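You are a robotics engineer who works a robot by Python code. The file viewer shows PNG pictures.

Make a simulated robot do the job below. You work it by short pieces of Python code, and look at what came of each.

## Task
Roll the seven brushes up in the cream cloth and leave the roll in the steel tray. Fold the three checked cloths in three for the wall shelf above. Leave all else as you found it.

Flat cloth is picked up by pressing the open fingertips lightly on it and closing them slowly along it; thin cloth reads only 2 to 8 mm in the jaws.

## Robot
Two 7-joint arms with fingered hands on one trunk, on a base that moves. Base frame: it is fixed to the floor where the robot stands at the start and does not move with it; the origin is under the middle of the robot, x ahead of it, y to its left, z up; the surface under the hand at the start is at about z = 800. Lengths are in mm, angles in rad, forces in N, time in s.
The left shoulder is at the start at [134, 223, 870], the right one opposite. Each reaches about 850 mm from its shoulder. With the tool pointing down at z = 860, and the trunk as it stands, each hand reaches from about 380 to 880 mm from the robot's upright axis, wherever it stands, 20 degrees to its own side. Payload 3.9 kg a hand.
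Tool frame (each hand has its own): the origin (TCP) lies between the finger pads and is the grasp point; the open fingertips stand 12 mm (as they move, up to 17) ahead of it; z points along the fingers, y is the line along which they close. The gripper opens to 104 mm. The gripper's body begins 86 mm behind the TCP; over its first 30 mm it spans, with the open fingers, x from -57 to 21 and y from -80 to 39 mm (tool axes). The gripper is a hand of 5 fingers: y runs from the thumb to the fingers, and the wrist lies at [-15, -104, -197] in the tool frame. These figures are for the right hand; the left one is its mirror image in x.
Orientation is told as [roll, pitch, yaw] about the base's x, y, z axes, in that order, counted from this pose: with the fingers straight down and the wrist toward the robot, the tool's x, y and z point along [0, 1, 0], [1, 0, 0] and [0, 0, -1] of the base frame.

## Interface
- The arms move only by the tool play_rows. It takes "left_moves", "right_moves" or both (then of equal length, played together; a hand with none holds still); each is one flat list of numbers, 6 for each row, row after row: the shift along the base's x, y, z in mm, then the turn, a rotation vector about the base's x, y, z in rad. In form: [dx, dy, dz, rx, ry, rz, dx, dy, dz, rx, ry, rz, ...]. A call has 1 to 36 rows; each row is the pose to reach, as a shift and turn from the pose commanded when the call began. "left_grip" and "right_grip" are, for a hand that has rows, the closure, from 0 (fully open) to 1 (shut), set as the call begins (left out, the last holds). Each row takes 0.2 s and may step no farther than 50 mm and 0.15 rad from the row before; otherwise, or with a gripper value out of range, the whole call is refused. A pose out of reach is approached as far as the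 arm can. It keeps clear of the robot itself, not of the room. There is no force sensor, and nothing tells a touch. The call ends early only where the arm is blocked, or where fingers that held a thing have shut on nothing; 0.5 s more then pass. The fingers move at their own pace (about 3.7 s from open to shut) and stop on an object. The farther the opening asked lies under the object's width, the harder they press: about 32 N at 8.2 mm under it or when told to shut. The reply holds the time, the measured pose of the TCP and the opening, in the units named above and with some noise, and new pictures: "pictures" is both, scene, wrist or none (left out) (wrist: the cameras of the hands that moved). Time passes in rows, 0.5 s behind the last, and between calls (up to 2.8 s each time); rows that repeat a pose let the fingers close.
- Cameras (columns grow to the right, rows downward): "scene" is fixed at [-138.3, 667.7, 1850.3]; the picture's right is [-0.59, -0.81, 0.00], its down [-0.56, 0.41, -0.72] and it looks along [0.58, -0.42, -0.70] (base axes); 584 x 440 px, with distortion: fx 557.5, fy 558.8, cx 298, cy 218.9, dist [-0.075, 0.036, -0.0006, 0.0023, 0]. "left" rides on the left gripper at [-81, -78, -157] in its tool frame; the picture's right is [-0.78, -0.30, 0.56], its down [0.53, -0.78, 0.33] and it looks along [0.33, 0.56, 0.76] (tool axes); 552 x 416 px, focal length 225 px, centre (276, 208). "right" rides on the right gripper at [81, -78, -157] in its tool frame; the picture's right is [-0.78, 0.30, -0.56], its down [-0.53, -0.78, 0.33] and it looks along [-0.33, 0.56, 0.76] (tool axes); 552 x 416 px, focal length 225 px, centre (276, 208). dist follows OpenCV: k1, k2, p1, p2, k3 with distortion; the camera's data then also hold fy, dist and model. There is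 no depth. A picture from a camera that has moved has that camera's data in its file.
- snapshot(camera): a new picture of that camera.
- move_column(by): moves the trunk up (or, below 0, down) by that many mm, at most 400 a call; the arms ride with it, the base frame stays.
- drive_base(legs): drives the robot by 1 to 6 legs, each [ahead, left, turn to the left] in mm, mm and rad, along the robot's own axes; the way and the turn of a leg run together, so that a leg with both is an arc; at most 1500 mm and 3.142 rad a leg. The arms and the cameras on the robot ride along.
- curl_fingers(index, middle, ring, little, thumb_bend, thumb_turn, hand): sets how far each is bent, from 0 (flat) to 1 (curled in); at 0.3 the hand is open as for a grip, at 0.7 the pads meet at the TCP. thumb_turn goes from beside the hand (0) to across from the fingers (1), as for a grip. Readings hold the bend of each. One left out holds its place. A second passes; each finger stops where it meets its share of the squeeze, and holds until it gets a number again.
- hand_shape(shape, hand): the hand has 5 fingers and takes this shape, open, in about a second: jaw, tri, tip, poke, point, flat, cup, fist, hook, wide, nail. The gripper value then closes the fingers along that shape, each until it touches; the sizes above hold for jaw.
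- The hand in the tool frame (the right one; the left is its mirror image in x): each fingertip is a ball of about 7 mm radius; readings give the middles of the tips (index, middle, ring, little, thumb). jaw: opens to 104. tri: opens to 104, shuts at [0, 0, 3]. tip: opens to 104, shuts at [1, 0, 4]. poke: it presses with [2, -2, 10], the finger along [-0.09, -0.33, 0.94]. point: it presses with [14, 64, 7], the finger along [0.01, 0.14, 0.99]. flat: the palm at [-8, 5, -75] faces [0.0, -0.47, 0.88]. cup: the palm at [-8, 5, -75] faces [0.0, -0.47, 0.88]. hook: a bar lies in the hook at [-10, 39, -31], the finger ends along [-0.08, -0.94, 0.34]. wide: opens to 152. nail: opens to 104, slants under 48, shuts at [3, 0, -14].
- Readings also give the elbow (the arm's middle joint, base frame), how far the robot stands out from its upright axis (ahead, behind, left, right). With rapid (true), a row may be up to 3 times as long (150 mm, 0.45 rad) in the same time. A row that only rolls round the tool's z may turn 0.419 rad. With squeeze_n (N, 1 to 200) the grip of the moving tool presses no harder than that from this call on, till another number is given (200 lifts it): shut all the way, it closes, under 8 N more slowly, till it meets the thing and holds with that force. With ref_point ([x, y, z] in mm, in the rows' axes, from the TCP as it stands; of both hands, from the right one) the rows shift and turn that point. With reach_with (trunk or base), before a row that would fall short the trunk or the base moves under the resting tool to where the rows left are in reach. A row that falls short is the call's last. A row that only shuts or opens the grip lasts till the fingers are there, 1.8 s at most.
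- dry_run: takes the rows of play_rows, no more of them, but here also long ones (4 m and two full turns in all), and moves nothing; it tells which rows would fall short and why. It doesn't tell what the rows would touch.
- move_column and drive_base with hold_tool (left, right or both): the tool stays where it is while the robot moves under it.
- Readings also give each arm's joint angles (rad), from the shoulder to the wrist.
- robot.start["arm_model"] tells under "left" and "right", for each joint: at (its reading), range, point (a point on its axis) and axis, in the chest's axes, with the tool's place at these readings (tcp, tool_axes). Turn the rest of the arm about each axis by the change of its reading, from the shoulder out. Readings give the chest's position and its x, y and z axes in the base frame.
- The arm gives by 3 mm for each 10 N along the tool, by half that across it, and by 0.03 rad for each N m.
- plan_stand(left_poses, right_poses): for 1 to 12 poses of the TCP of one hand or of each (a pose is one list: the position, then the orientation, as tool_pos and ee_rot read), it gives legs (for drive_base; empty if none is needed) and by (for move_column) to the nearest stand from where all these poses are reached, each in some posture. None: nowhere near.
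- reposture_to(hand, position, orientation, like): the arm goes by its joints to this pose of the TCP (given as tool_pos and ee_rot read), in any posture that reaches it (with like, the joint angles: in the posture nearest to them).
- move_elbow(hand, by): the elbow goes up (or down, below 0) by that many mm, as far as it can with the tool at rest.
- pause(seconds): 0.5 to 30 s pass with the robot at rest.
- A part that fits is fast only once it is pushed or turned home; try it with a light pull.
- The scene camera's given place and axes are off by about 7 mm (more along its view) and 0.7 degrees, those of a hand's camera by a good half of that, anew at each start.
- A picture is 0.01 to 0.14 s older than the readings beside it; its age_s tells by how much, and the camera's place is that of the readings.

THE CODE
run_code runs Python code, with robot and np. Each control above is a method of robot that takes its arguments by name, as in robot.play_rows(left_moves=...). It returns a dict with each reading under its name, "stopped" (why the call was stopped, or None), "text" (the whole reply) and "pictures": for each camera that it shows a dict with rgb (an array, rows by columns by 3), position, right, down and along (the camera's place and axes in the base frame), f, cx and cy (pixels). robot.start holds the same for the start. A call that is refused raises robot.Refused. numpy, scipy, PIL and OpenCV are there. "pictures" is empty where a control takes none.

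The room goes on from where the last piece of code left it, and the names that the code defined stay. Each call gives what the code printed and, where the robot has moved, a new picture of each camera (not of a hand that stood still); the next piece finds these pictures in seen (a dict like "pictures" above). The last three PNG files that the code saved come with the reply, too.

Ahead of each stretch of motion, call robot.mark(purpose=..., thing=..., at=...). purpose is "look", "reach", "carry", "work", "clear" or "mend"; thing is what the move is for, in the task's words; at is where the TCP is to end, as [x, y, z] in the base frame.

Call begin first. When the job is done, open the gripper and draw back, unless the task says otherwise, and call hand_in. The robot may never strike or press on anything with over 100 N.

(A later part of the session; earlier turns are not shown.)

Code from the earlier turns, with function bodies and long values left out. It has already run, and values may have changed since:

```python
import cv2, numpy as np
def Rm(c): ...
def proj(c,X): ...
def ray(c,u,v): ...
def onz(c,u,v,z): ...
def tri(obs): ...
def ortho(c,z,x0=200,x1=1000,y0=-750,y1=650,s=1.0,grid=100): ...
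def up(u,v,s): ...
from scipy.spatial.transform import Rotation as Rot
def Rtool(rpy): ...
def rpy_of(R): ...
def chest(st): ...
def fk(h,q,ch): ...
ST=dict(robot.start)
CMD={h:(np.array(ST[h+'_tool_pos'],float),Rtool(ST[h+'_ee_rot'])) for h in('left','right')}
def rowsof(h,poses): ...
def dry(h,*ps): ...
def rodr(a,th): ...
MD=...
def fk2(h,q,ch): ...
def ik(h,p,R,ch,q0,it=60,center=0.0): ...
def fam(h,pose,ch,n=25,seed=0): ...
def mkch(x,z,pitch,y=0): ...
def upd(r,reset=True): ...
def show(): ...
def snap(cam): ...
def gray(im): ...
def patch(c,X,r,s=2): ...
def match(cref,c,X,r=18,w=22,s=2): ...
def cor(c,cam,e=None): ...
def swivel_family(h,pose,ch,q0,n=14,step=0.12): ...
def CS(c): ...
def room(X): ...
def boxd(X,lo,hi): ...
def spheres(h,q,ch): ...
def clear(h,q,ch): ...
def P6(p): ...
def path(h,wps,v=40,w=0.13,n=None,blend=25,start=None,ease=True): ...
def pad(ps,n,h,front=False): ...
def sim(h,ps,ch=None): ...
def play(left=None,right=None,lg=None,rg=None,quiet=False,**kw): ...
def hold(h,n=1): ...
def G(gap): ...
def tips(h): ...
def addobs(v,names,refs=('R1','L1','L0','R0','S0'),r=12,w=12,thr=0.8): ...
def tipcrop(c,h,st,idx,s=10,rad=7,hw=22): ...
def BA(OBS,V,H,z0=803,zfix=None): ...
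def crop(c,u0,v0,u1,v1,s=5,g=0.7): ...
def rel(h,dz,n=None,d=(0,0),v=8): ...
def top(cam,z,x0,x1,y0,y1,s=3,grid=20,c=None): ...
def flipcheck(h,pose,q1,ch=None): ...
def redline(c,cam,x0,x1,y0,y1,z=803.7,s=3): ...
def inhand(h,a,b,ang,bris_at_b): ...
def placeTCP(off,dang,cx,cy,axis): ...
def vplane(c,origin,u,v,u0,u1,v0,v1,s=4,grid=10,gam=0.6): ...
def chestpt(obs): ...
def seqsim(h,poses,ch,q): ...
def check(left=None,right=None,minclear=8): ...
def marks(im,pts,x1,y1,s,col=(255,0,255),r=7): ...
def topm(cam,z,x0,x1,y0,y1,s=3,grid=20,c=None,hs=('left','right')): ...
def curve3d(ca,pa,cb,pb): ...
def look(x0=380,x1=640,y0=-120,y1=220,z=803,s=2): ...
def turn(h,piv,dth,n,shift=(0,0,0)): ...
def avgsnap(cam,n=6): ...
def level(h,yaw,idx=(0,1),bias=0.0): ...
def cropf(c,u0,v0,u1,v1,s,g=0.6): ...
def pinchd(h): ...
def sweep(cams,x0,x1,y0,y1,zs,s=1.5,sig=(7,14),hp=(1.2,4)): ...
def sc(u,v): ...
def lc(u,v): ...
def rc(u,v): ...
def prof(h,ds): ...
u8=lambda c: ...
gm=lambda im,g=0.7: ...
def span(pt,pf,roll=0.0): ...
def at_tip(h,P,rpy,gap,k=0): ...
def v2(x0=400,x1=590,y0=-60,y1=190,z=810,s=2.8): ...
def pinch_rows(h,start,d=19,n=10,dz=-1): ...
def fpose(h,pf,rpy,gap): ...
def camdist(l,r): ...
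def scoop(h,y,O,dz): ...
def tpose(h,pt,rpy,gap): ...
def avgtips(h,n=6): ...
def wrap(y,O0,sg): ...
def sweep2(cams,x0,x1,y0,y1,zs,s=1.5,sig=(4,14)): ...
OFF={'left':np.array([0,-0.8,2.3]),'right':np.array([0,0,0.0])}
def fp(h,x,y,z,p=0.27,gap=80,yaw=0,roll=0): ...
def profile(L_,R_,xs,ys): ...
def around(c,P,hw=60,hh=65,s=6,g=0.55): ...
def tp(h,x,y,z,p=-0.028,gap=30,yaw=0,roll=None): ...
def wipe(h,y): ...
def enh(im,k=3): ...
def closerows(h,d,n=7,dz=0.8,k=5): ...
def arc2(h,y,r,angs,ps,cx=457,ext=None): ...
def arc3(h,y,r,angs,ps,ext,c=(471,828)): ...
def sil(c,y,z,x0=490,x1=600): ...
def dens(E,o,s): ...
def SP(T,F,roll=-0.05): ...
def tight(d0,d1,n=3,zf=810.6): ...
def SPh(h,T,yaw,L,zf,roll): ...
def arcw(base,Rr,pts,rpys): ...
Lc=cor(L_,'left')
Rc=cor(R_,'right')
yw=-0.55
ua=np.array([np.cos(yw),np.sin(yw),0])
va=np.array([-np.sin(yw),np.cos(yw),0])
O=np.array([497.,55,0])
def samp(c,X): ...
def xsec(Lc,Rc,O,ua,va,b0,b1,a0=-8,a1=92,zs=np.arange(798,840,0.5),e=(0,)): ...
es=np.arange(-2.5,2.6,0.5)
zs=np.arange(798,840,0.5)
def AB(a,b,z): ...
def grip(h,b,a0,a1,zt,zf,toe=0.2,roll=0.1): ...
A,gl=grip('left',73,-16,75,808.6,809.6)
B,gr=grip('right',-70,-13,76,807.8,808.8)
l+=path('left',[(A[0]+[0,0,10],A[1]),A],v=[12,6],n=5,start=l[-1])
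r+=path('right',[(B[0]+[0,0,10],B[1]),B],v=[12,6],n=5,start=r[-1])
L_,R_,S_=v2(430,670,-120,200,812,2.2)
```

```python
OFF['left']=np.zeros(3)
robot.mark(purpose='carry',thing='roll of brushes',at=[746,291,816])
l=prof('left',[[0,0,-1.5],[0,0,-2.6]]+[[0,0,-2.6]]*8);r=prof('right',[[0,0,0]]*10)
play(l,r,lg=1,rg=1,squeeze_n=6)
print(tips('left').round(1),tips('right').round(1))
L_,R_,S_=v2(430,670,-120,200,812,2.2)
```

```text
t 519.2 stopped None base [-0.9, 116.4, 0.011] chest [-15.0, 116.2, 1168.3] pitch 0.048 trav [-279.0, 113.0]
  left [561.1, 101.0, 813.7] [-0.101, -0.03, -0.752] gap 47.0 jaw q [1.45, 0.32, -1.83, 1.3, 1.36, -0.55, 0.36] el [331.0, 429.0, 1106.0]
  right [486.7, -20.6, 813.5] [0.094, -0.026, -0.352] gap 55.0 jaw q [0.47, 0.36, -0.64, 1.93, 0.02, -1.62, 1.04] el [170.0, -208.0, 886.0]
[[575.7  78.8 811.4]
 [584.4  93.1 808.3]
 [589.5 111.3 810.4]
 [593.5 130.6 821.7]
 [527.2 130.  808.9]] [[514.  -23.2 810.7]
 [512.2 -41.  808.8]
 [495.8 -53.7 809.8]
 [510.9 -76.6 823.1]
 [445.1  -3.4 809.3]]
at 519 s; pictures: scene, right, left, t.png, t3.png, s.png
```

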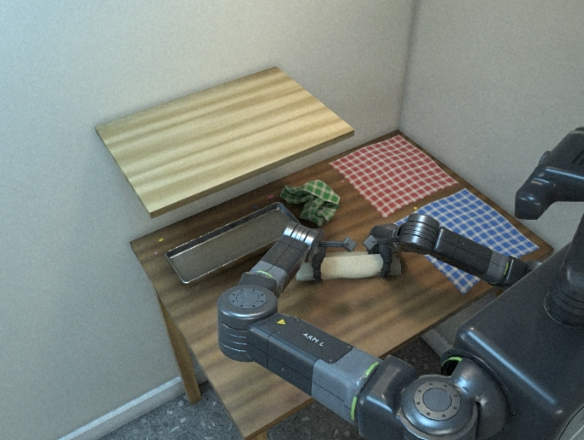

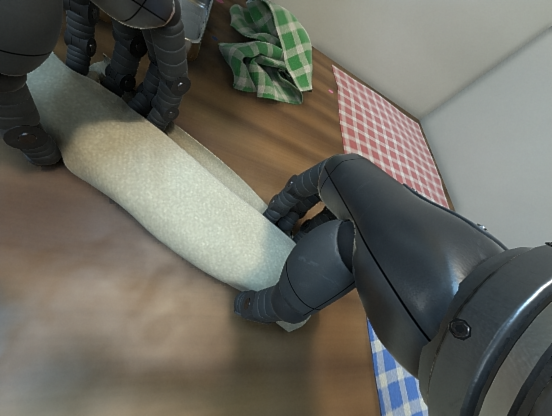

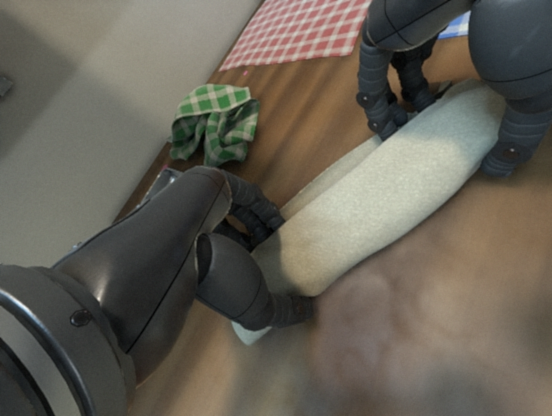

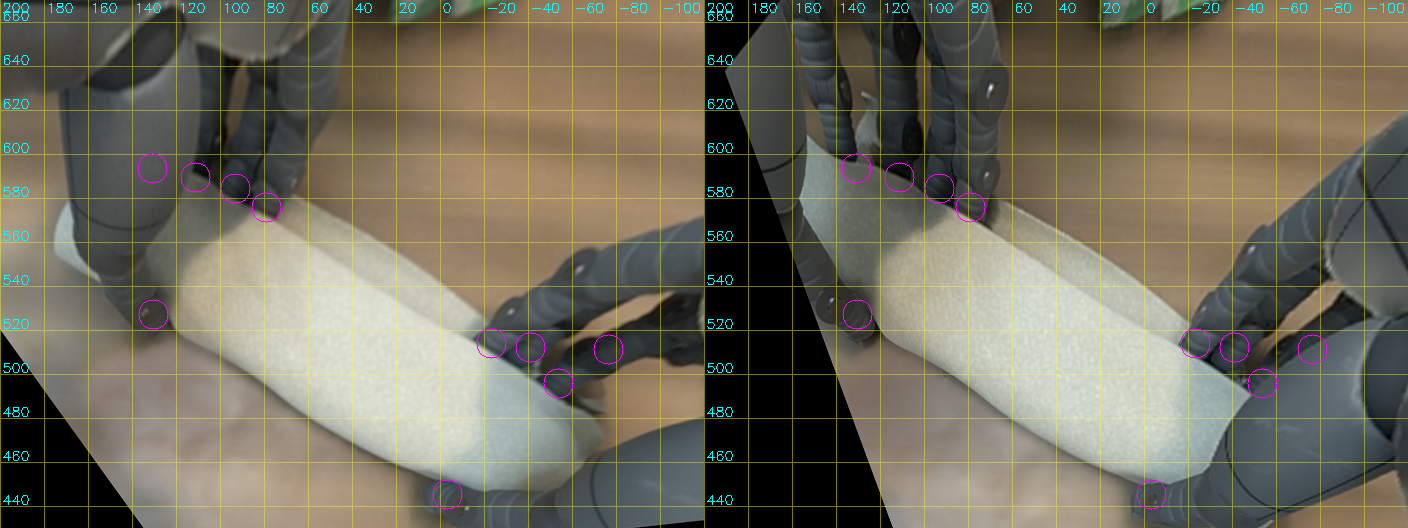

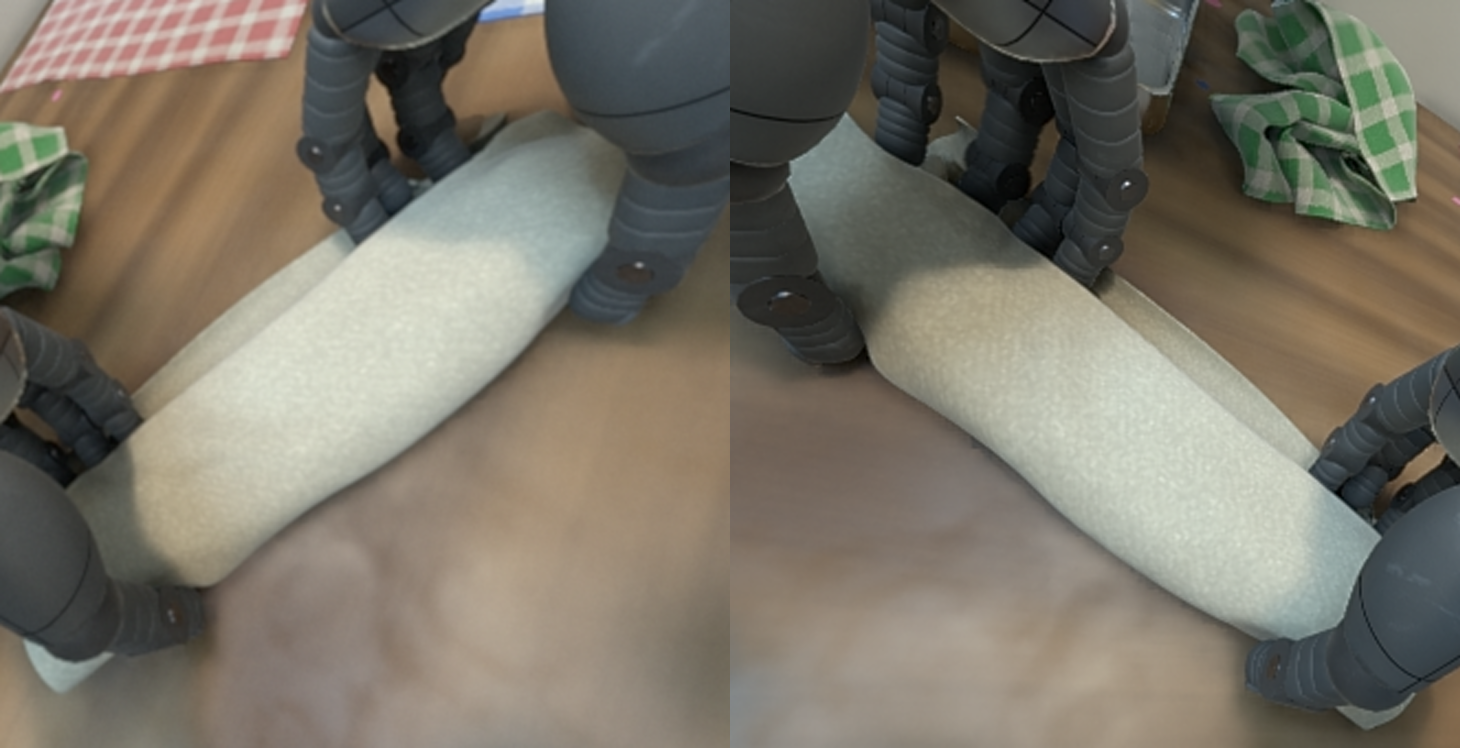

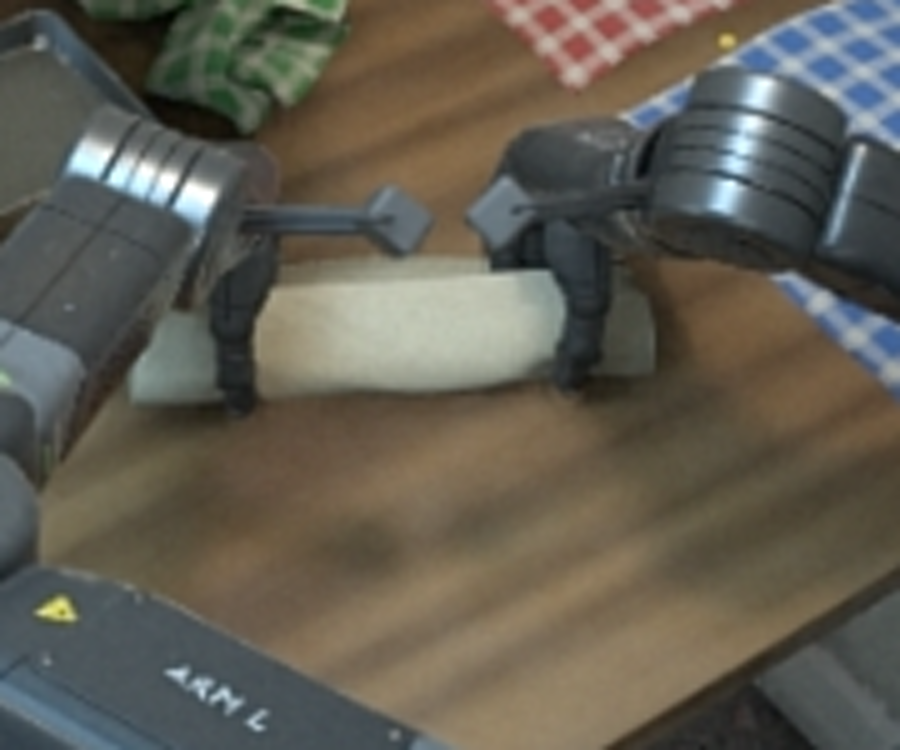

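```python
d=[[0,0,1],[0,0,1.6],[0,0,1.6],[0,0,1.6],[0,0,1.6],[0,0,1.6]]
play(prof('left',d),prof('right',d),quiet=True);print(ST['left_finger_gap'],ST['right_finger_gap']);print(tips('left').round(1),tips('right').round(1))
d=[[0,0,3],[0,0,7],[0,0,11],[0,0,14]]
play(prof('left',d),prof('right',d));print(tips('left').round(1),tips('right').round(1))
L_,R_,S_=v2(430,670,-120,200,820,2.2)
```

```text
45.8 54.1
[[575.3  79.1 811.8]
 [583.4  94.4 807.4]
 [590.  112.5 809.9]
 [602.2 121.8 822.1]
 [526.4 129.3 809.6]] [[513.6 -24.3 810.9]
 [508.8 -40.7 809.2]
 [496.  -53.  812.2]
 [510.1 -77.  823.5]
 [446.5  -5.  810.8]]
t 524.9 stopped None base [-0.9, 116.4, 0.011] chest [-14.8, 116.3, 1168.3] pitch 0.049 trav [-279.0, 113.0]
  left [560.4, 101.4, 828.0] [-0.101, -0.026, -0.752] gap 26.6 jaw q [1.48, 0.34, -1.82, 1.32, 1.37, -0.58, 0.37] el [332.0, 433.0, 1113.0]
  right [486.7, -20.9, 827.9] [0.094, -0.026, -0.354] gap 32.0 jaw q [0.49, 0.35, -0.62, 1.96, 0.03, -1.66, 1.03] el [175.0, -207.0, 889.0]
[[566.8  86.9 825.6]
 [575.5 101.6 824.3]
 [585.7 114.9 825.5]
 [598.1 125.9 836. ]
 [539.  120.5 825.5]] [[498.9 -18.5 825.9]
 [502.5 -38.6 825.2]
 [494.3 -52.7 826.6]
 [510.8 -76.9 837.5]
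 [460.5 -10.4 823.8]]
at 525 s; pictures: scene, right, left, t.png, t3.png, s.png
```

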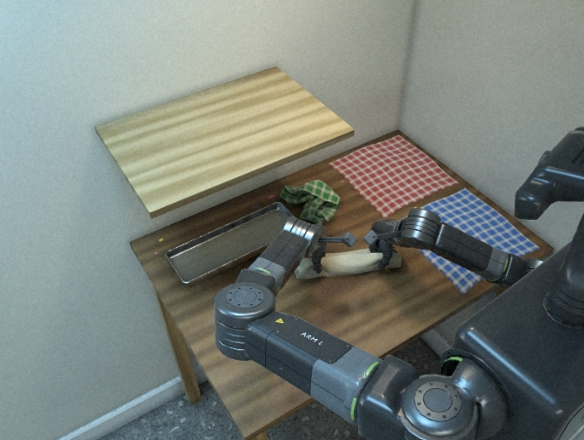

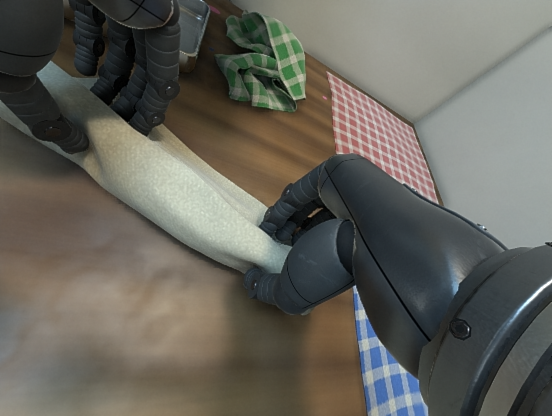

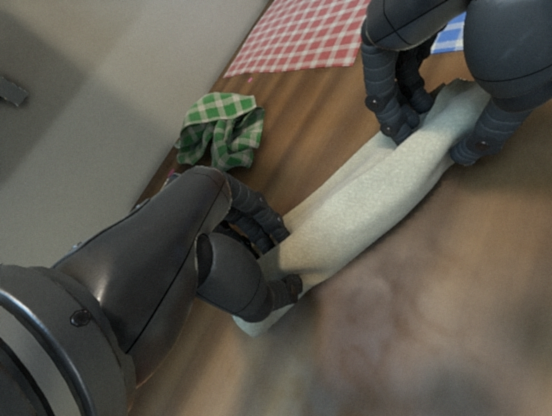

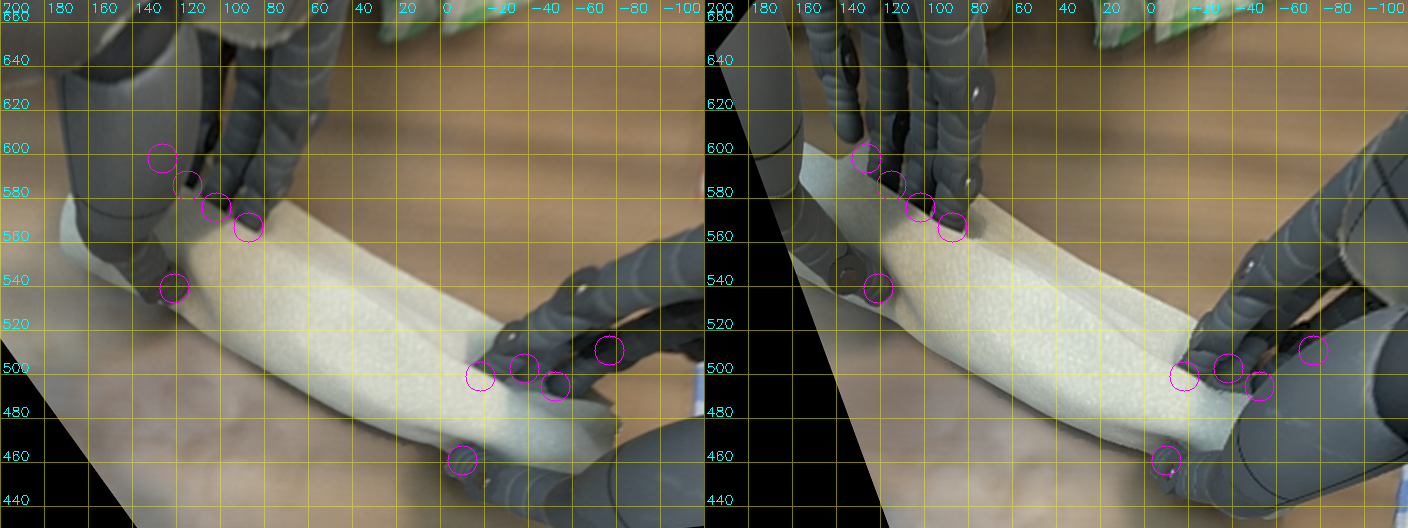

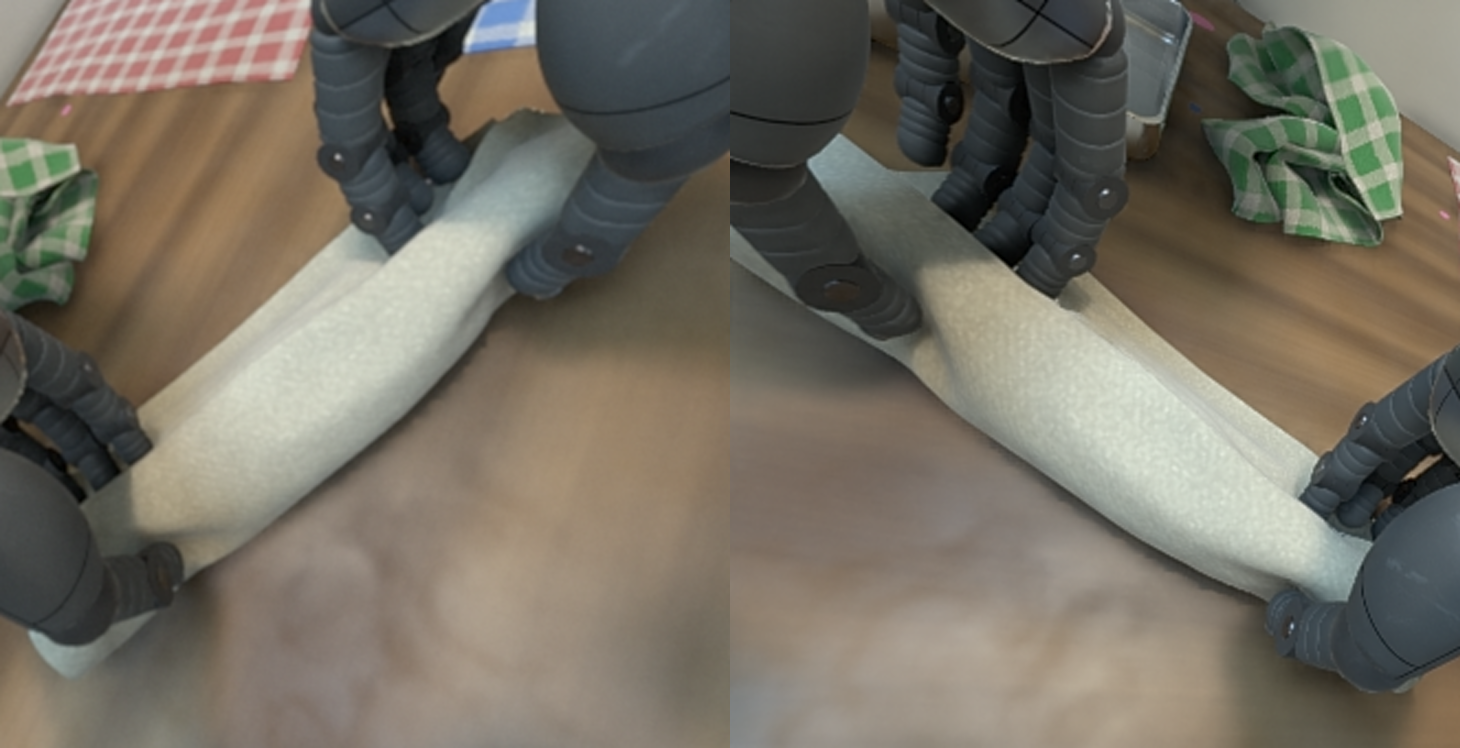

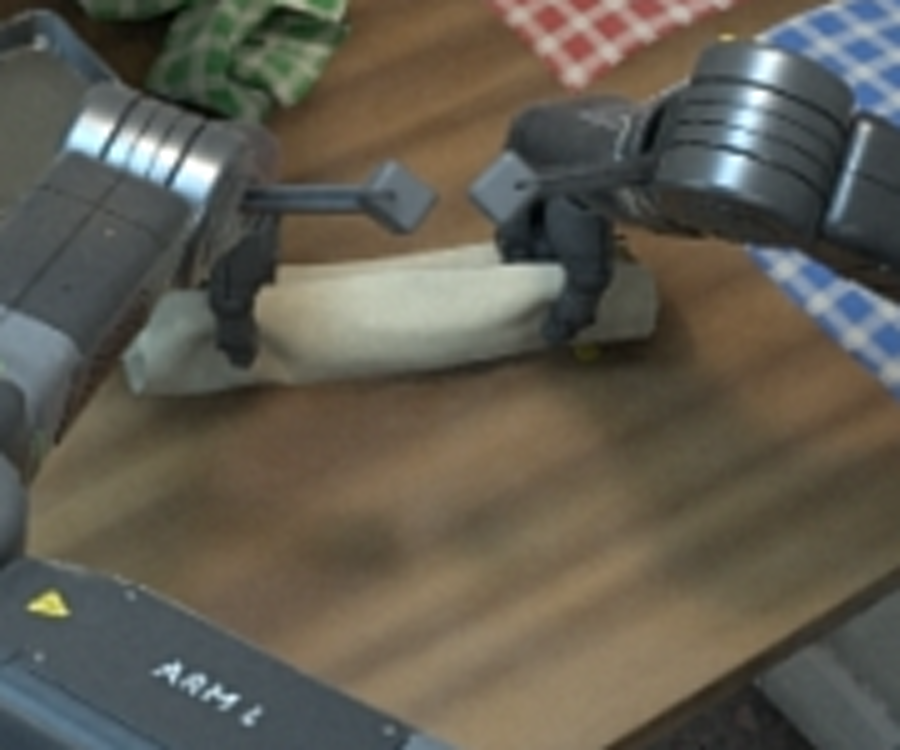

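```python
d=[[0,0,3],[0,0,7],[0,0,11],[0,0,14]]
play(prof('left',d),prof('right',d));print(tips('left').round(1),tips('right').round(1))
L_,R_,S_=v2(430,670,-120,200,825,2.2)
```

```text
t 529.2 stopped None base [-0.9, 116.4, 0.011] chest [-14.5, 116.4, 1167.8] pitch 0.049 trav [-279.0, 113.0]
  left [560.4, 101.9, 842.0] [-0.101, -0.026, -0.75] gap 1.6 jaw q [1.52, 0.34, -1.83, 1.35, 1.39, -0.59, 0.39] el [333.0, 436.0, 1125.0]
  right [486.2, -21.0, 841.7] [0.094, -0.026, -0.354] gap 18.6 jaw q [0.51, 0.35, -0.61, 1.98, 0.04, -1.71, 1.02] el [182.0, -206.0, 891.0]
[[558.   94.  838.5]
 [567.7 110.  837.2]
 [579.  122.5 838.8]
 [591.2 132.  849.4]
 [545.3 114.9 838.3]] [[494.5 -17.1 836.7]
 [493.7 -34.8 837.8]
 [493.8 -52.8 840.4]
 [510.3 -77.  851.3]
 [462.6 -12.6 838.1]]
at 530 s; pictures: scene, right, left, t.png, t3.png, s.png
```

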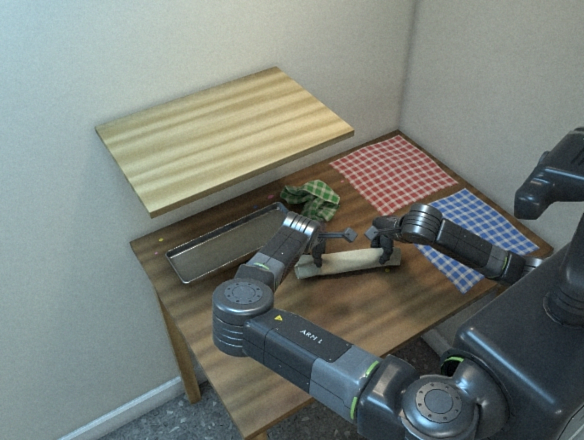

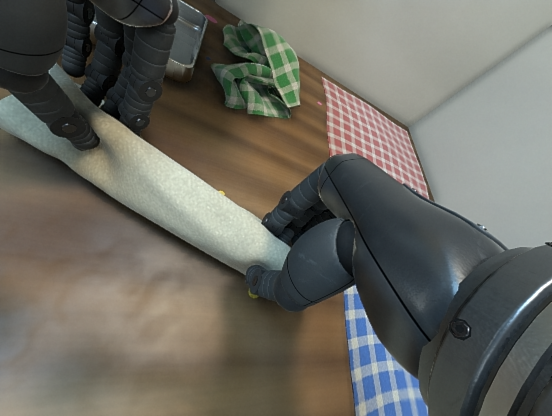

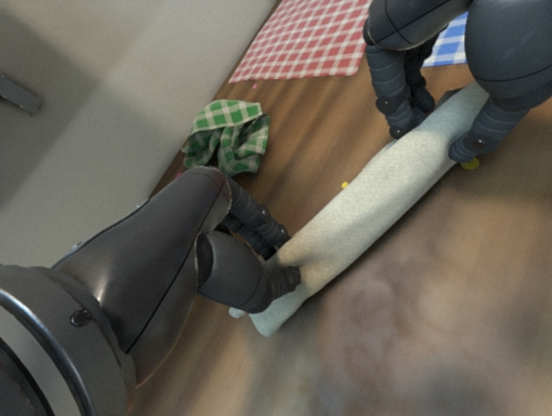

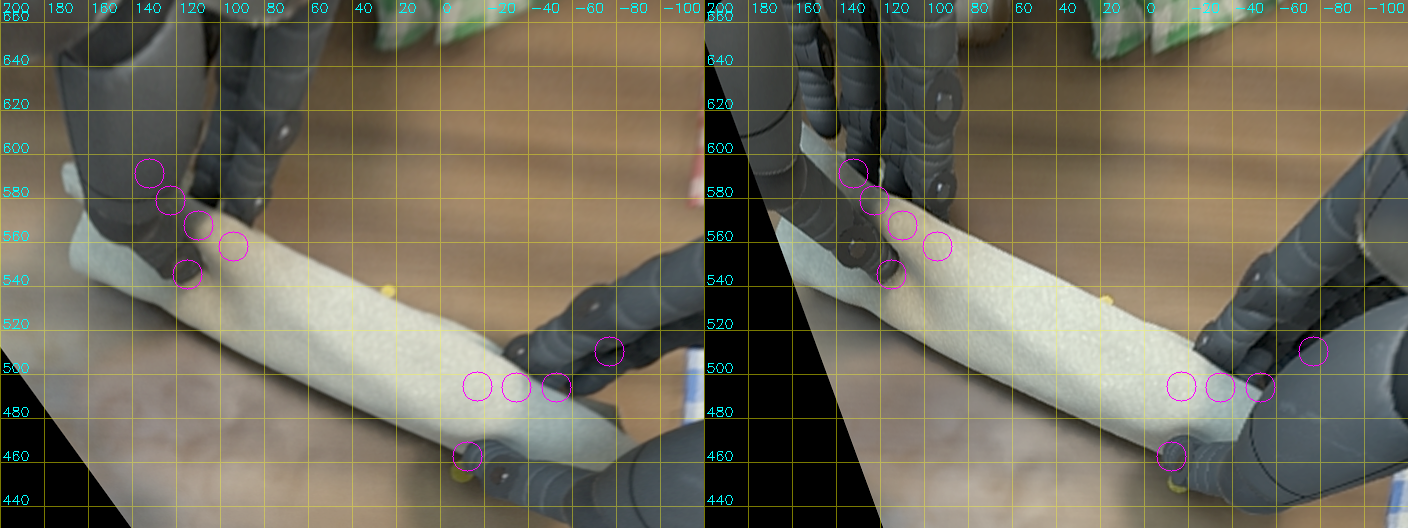

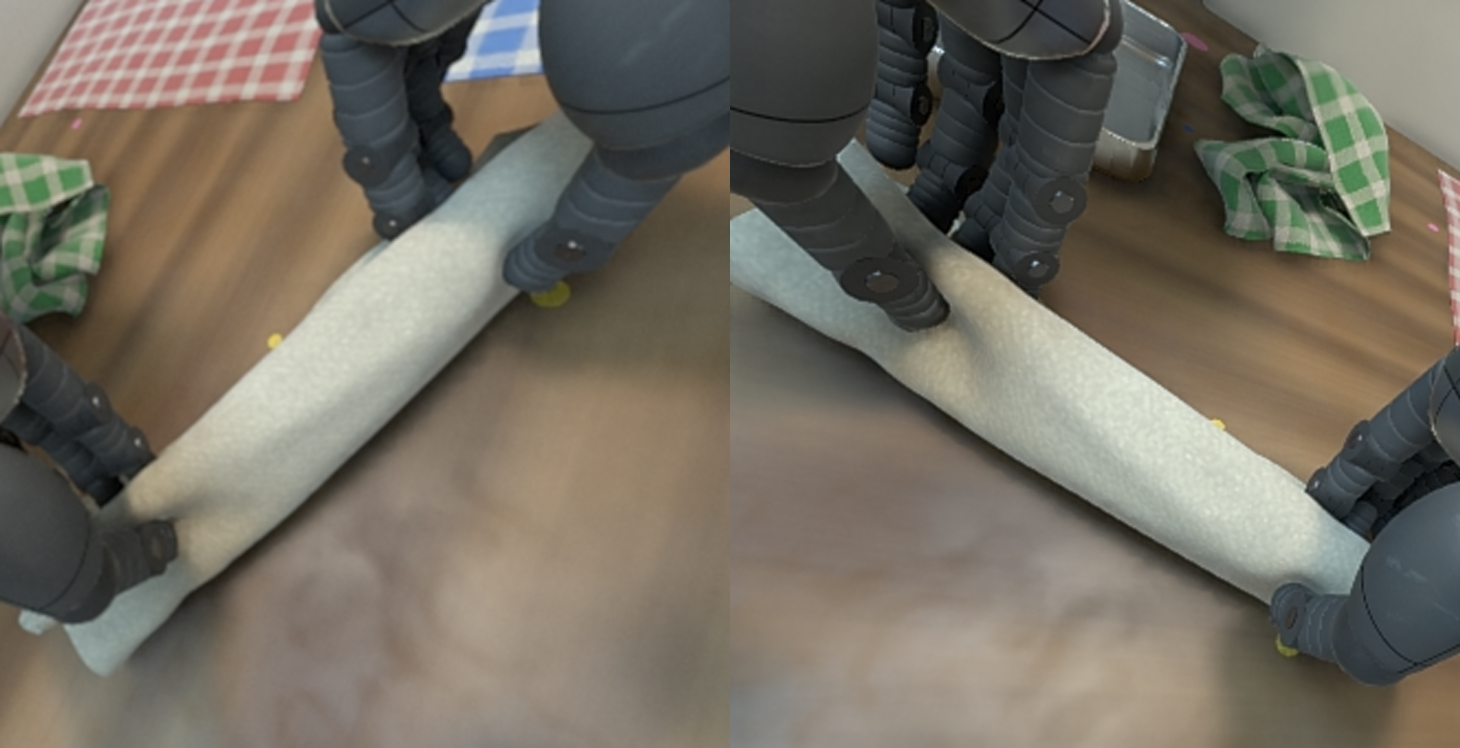

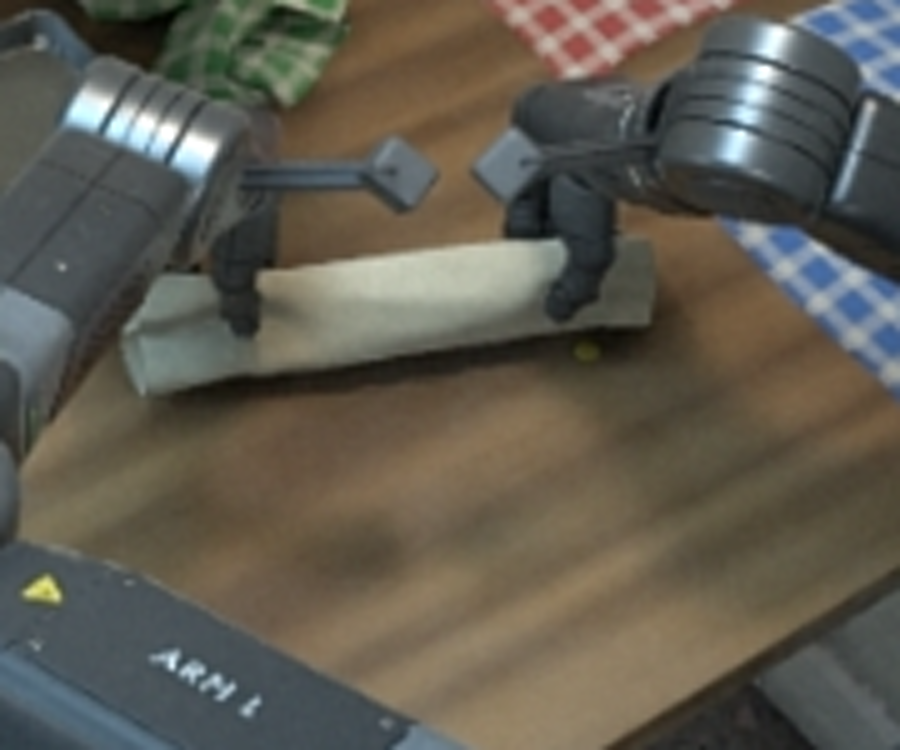

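```python
dl=[[0,0,4],[0,0,10],[0,0,16],[0,0,20]];dr=[[0,0,3],[0,0,7],[0,0,11],[0,0,14]]
play(prof('left',dl),prof('right',dr),squeeze_n=8);print(tips('left').round(1),tips('right').round(1),pinchd('left'),pinchd('right'))
L_,R_,S_=v2(430,670,-120,200,835,2.2)
```

```text
t 531.8 stopped None base [-0.9, 116.4, 0.011] chest [-14.4, 116.4, 1167.8] pitch 0.049 trav [-279.0, 113.0]
  left [560.1, 101.5, 861.9] [-0.101, -0.026, -0.752] gap 0.3 jaw q [1.54, 0.35, -1.82, 1.37, 1.4, -0.62, 0.39] el [333.0, 439.0, 1134.0]
  right [486.9, -20.6, 856.4] [0.094, -0.026, -0.354] gap 15.0 jaw q [0.54, 0.34, -0.6, 2.0, 0.05, -1.75, 1.0] el [189.0, -203.0, 895.0]
[[558.6  93.9 859.5]
 [566.3 110.1 856.8]
 [578.7 122.  858.7]
 [591.  131.6 869.3]
 [544.6 113.7 857.6]] [[491.1 -15.8 853.4]
 [492.8 -33.6 853.3]
 [494.5 -52.4 855.1]
 [511.  -76.6 866. ]
 [467.1 -13.1 853.3]] [24.3 22. ] [24.1 32.9]
at 532 s; pictures: scene, right, left, t.png, t3.png, s.png
```

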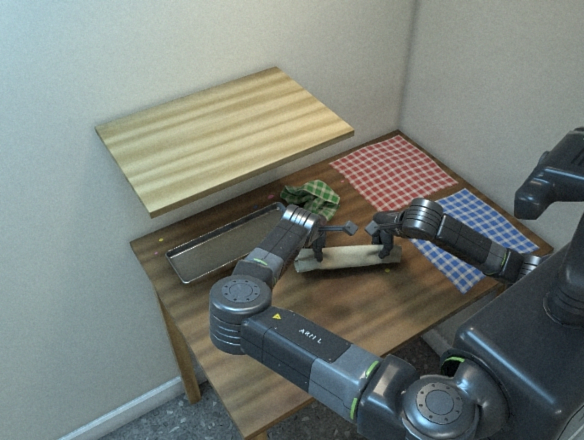

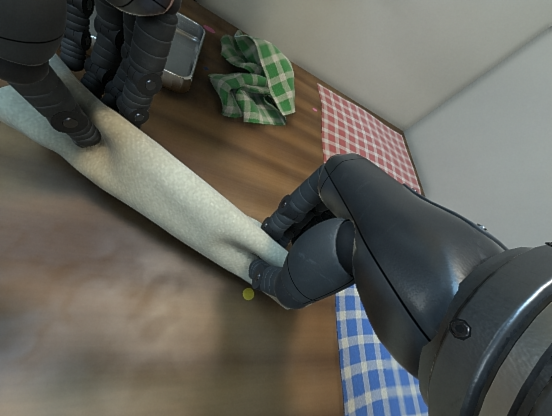

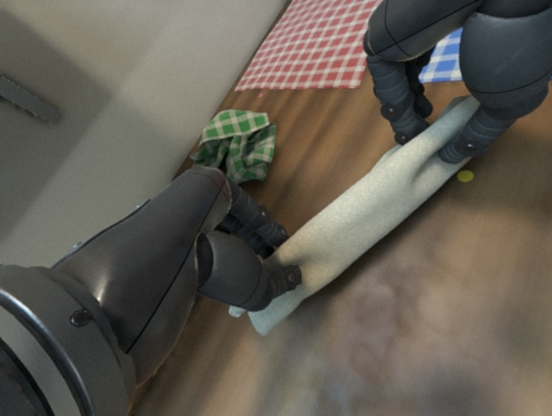

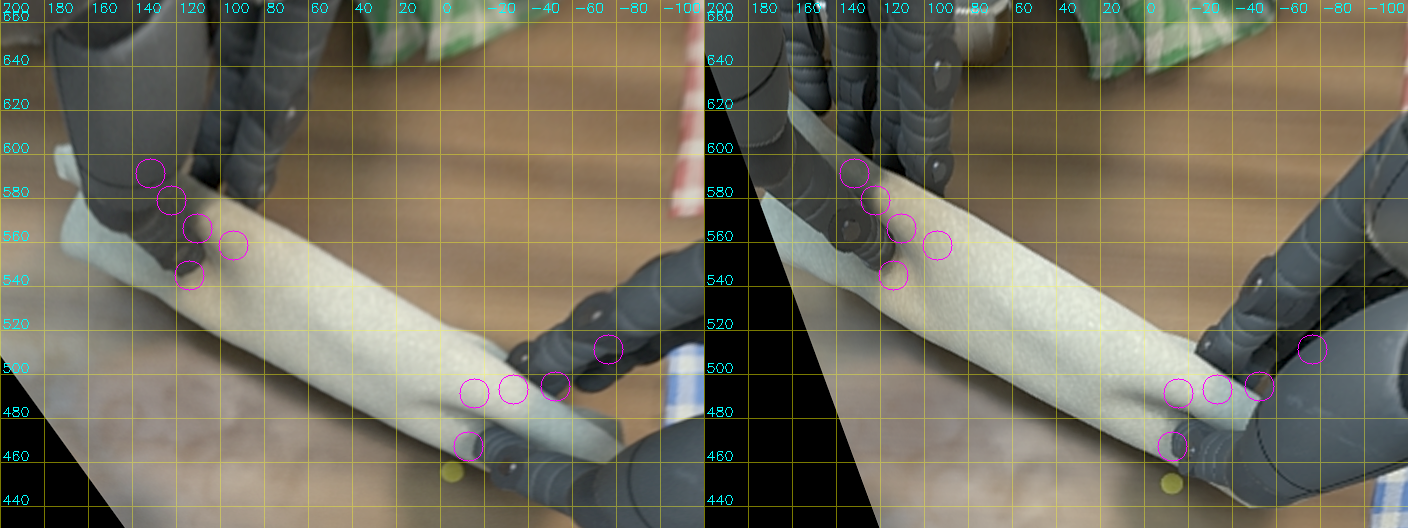

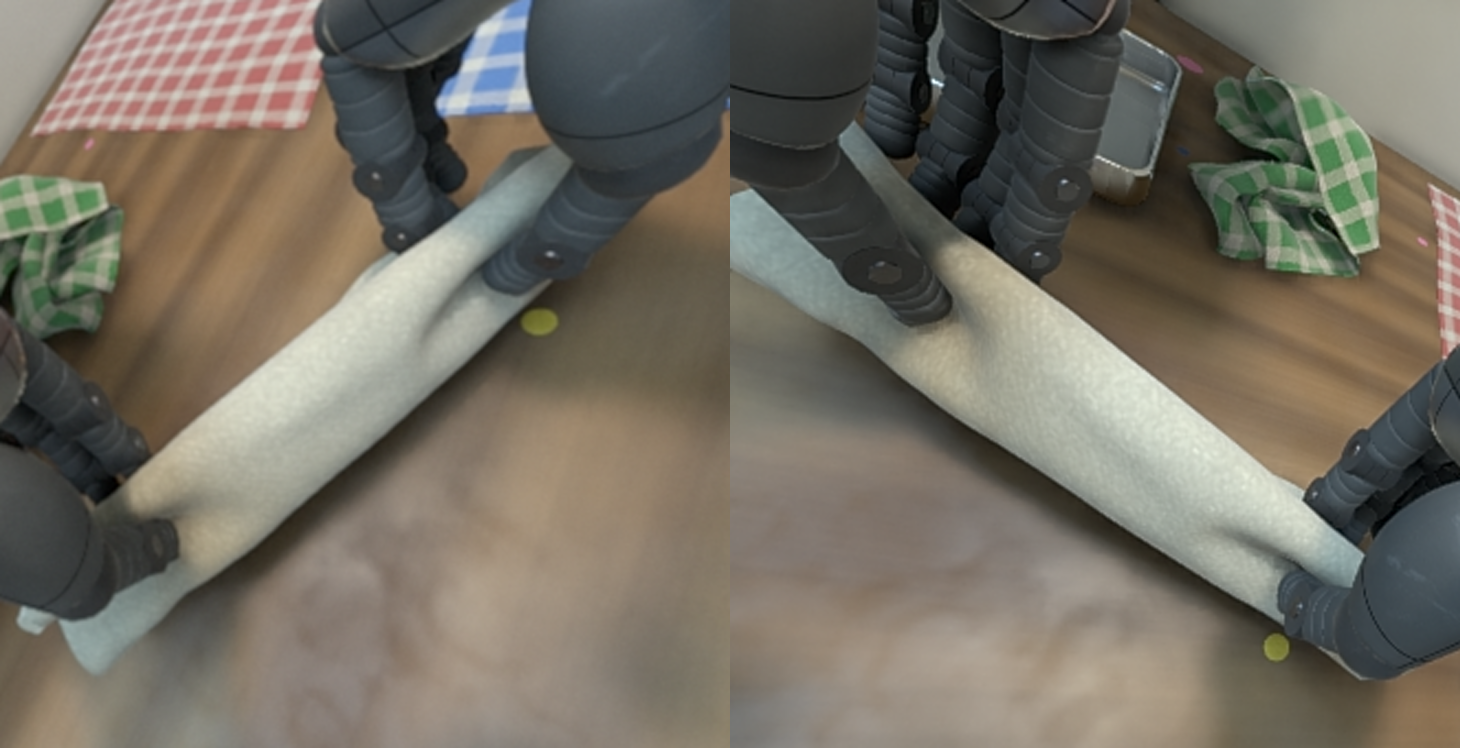

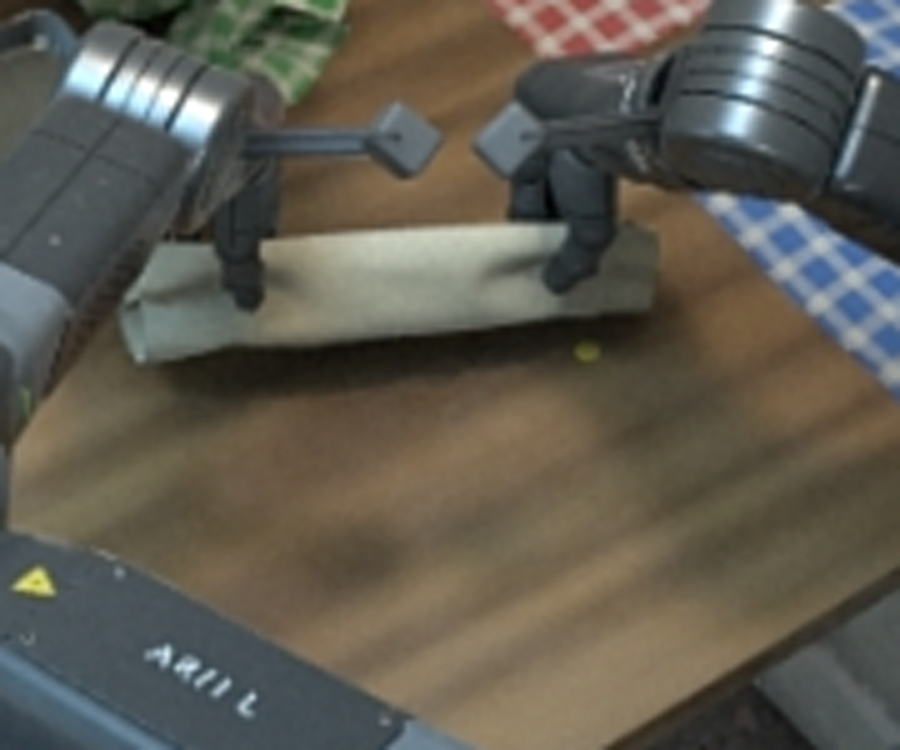

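```python
G0={h:CMD[h] for h in('left','right')};M0=(G0['left'][0]+G0['right'][0])/2
def both(M,dyaw,dp=0):
    Rz=Rot.from_euler('z',dyaw).as_matrix();Rp=Rot.from_euler('y',dp).as_matrix()
    return {h:(np.array(M,float)+Rz@(G0[h][0]-M0),Rp@Rz@G0[h][1]) for h in G0}
print(M0)
W1=[both([545,100,876],0.25),both([580,205,876],0.505,-0.03)]
l=path('left',[w['left'] for w in W1],v=22,w=0.07,n=10);r=path('right',[w['right'] for w in W1],v=22,w=0.07,n=10)
print(camdist(l,r));check(l,r)
```

```text
[523.77342648  39.94434651 858.33301475]
46.59003442782285
left 10 {'clear': (60, 'shelf', 'wrist'), 'err': np.float64(0.3), 'margin': np.float64(0.71), 'q': [1.61, 0.73, -1.86, 1.6, 1.05, -0.71, 0.95], 'el': [277.0, 545.0, 1155.0]}
right 10 {'clear': (41, 'table', 'elbow'), 'err': np.float64(0.3), 'margin': np.float64(0.27), 'q': [0.85, 0.08, -0.74, 1.49, 0.26, -1.41, 0.66], 'el': [273.0, -117.0, 945.0]}
['every row is in reach']
at 534 s; pictures: scene
```

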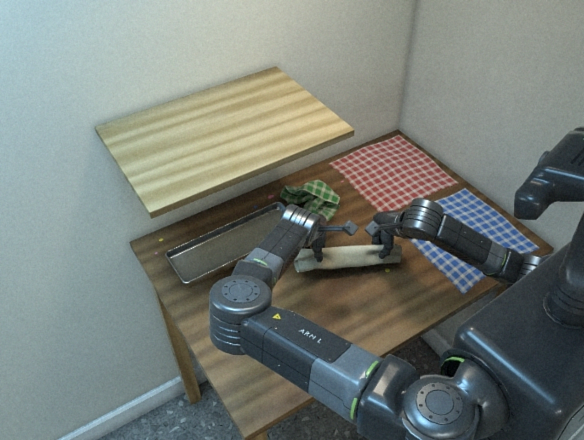

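```python
def sim2(h,ps,ch,q):
    worst=(1e9,);emax=0;mg=9
    for p,R in ps:
        q,e,J=ik(h,p,R,ch,q,it=30);c=clear(h,q,ch);emax=max(emax,e);rg=MD[h]['rg'];mg=min(mg,np.minimum(q-rg[:,0],rg[:,1]-q).min())
        if c[0]<worst[0]:worst=c
    return q,dict(clear=worst,err=round(float(emax),1),margin=round(float(mg),2),q=q.round(2).tolist(),el=J[3].round().tolist())
ch0=chest(ST)
for dx,dy in((90,0),(110,0),(110,30),(130,0)):
    print(dx,dy)
    sh=np.array([dx,dy,0.]);ch=(ch0[0]+sh,ch0[1])
    W2=[both([720,221,876],0.505,-0.06),both([720,221,843],0.505,-0.06),both([749,220,838],0.505,-0.06),both([765,219,825],0.505,-0.06)]
    for h,ps in(('left',l),('right',r)):
        q,_=sim2(h,ps,ch0,np.array(ST[h+'_joint angles']))
        st=(ps[-1][0]+sh,ps[-1][1])
        p2=[st]+path(h,[w[h] for w in W2],v=10,start=st)
        print('  ',h,sim2(h,p2,ch,q)[1])
```

```text
90 0
   left {'clear': (15, 'shelf', 'wrist'), 'err': 0.3, 'margin': 0.7, 'q': [1.48, 0.49, -1.84, 1.04, 1.37, -0.51, 0.51], 'el': [404.0, 480.0, 1117.0]}
   right {'clear': (22, 'shelf', 'wrist'), 'err': 0.3, 'margin': 0.33, 'q': [1.02, -0.07, -0.74, 0.86, 0.28, -1.0, 0.54], 'el': [393.0, -66.0, 990.0]}
110 0
   left {'clear': (14, 'shelf', 'wrist'), 'err': 0.4, 'margin': 0.69, 'q': [1.5, 0.55, -1.87, 1.17, 1.25, -0.51, 0.65], 'el': [416.0, 497.0, 1123.0]}
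   right {'clear': (20, 'shelf', 'wrist'), 'err': 0.4, 'margin': 0.37, 'q': [0.96, -0.03, -0.75, 1.0, 0.26, -1.07, 0.58], 'el': [404.0, -79.0, 973.0]}
110 30
   left {'clear': (14, 'shelf', 'wrist'), 'err': 0.4, 'margin': 0.7, 'q': [1.5, 0.49, -1.86, 1.17, 1.18, -0.54, 0.74], 'el': [425.0, 511.0, 1121.0]}
   right {'clear': (20, 'shelf', 'wrist'), 'err': 0.3, 'margin': 0.43, 'q': [0.93, 0.03, -0.73, 1.07, 0.29, -1.08, 0.54], 'el': [400.0, -71.0, 965.0]}
130 0
   left {'clear': (14, 'shelf', 'wrist'), 'err': 0.4, 'margin': 0.68, 'q': [1.51, 0.6, -1.88, 1.29, 1.14, -0.53, 0.78], 'el': [428.0, 512.0, 1126.0]}
   right {'clear': (20, 'shelf', 'wrist'), 'err': 0.3, 'margin': 0.4, 'q': [0.9, -0.0, -0.76, 1.13, 0.24, -1.12, 0.62], 'el': [414.0, -89.0, 958.0]}
at 534 s; pictures: none, as the robot has not moved
```

```python
robot.mark(purpose='carry',thing='roll of brushes',at=[768,291,828])
W1=[both([540,100,876],0.25,-0.06),both([565,216,876],0.505,-0.15)]
l=path('left',[w['left'] for w in W1],v=22,w=0.07,n=10);r=path('right',[w['right'] for w in W1],v=22,w=0.07,n=10)
if check(l,r):
    ok=play(l,r);print(pinchd('left'),pinchd('right'))
    if ok and min(pinchd('left'))>15 and min(pinchd('right'))>15:
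        rr=robot.drive_base(legs=[[100,0,0]]);upd(rr);show();print(pinchd('left'),pinchd('right'))
L_,R_,S_=v2(600,830,40,420,824,1.9)
```

```text
left 10 {'clear': (62, 'shelf', 'wrist'), 'err': np.float64(0.1), 'margin': np.float64(0.72), 'q': [1.55, 0.83, -1.82, 1.75, 0.76, -0.7, 1.12], 'el': [255.0, 569.0, 1141.0]}
right 10 {'clear': (41, 'table', 'elbow'), 'err': np.float64(0.2), 'margin': np.float64(0.28), 'q': [0.78, 0.1, -0.8, 1.61, 0.14, -1.36, 0.73], 'el': [257.0, -124.0, 929.0]}
['every row is in reach']
t 537.0 stopped None base [-0.9, 116.4, 0.011] chest [-14.2, 118.0, 1167.3] pitch 0.05 trav [-279.0, 113.0]
  left [568.0, 288.3, 879.1] [-0.065, -0.168, -0.246] gap 0.0 jaw q [1.53, 0.82, -1.8, 1.75, 0.75, -0.71, 1.12] el [254.0, 570.0, 1138.0]
  right [561.8, 145.1, 873.0] [0.079, -0.173, 0.155] gap 14.4 jaw q [0.82, 0.14, -0.86, 1.62, 0.18, -1.35, 0.79] el [262.0, -136.0, 936.0]
[24.5 23.5] [22.3 30.9]
t 538.9 stopped None base [98.1, 117.7, 0.013] chest [87.7, 119.3, 1167.3] pitch 0.049 trav [-278.0, 113.0]
  left [669.4, 289.0, 879.6] [-0.066, -0.168, -0.246] gap 0.0 jaw q [1.53, 0.82, -1.8, 1.76, 0.75, -0.72, 1.12] el [357.0, 571.0, 1137.0]
  right [664.0, 146.2, 873.9] [0.073, -0.173, 0.157] gap 14.4 jaw q [0.82, 0.14, -0.86, 1.61, 0.17, -1.35, 0.79] el [366.0, -134.0, 937.0]
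[24.4 23.5] [22.3 30.9]
at 539 s; pictures: scene, right, left, t.png, t3.png, s.png
```

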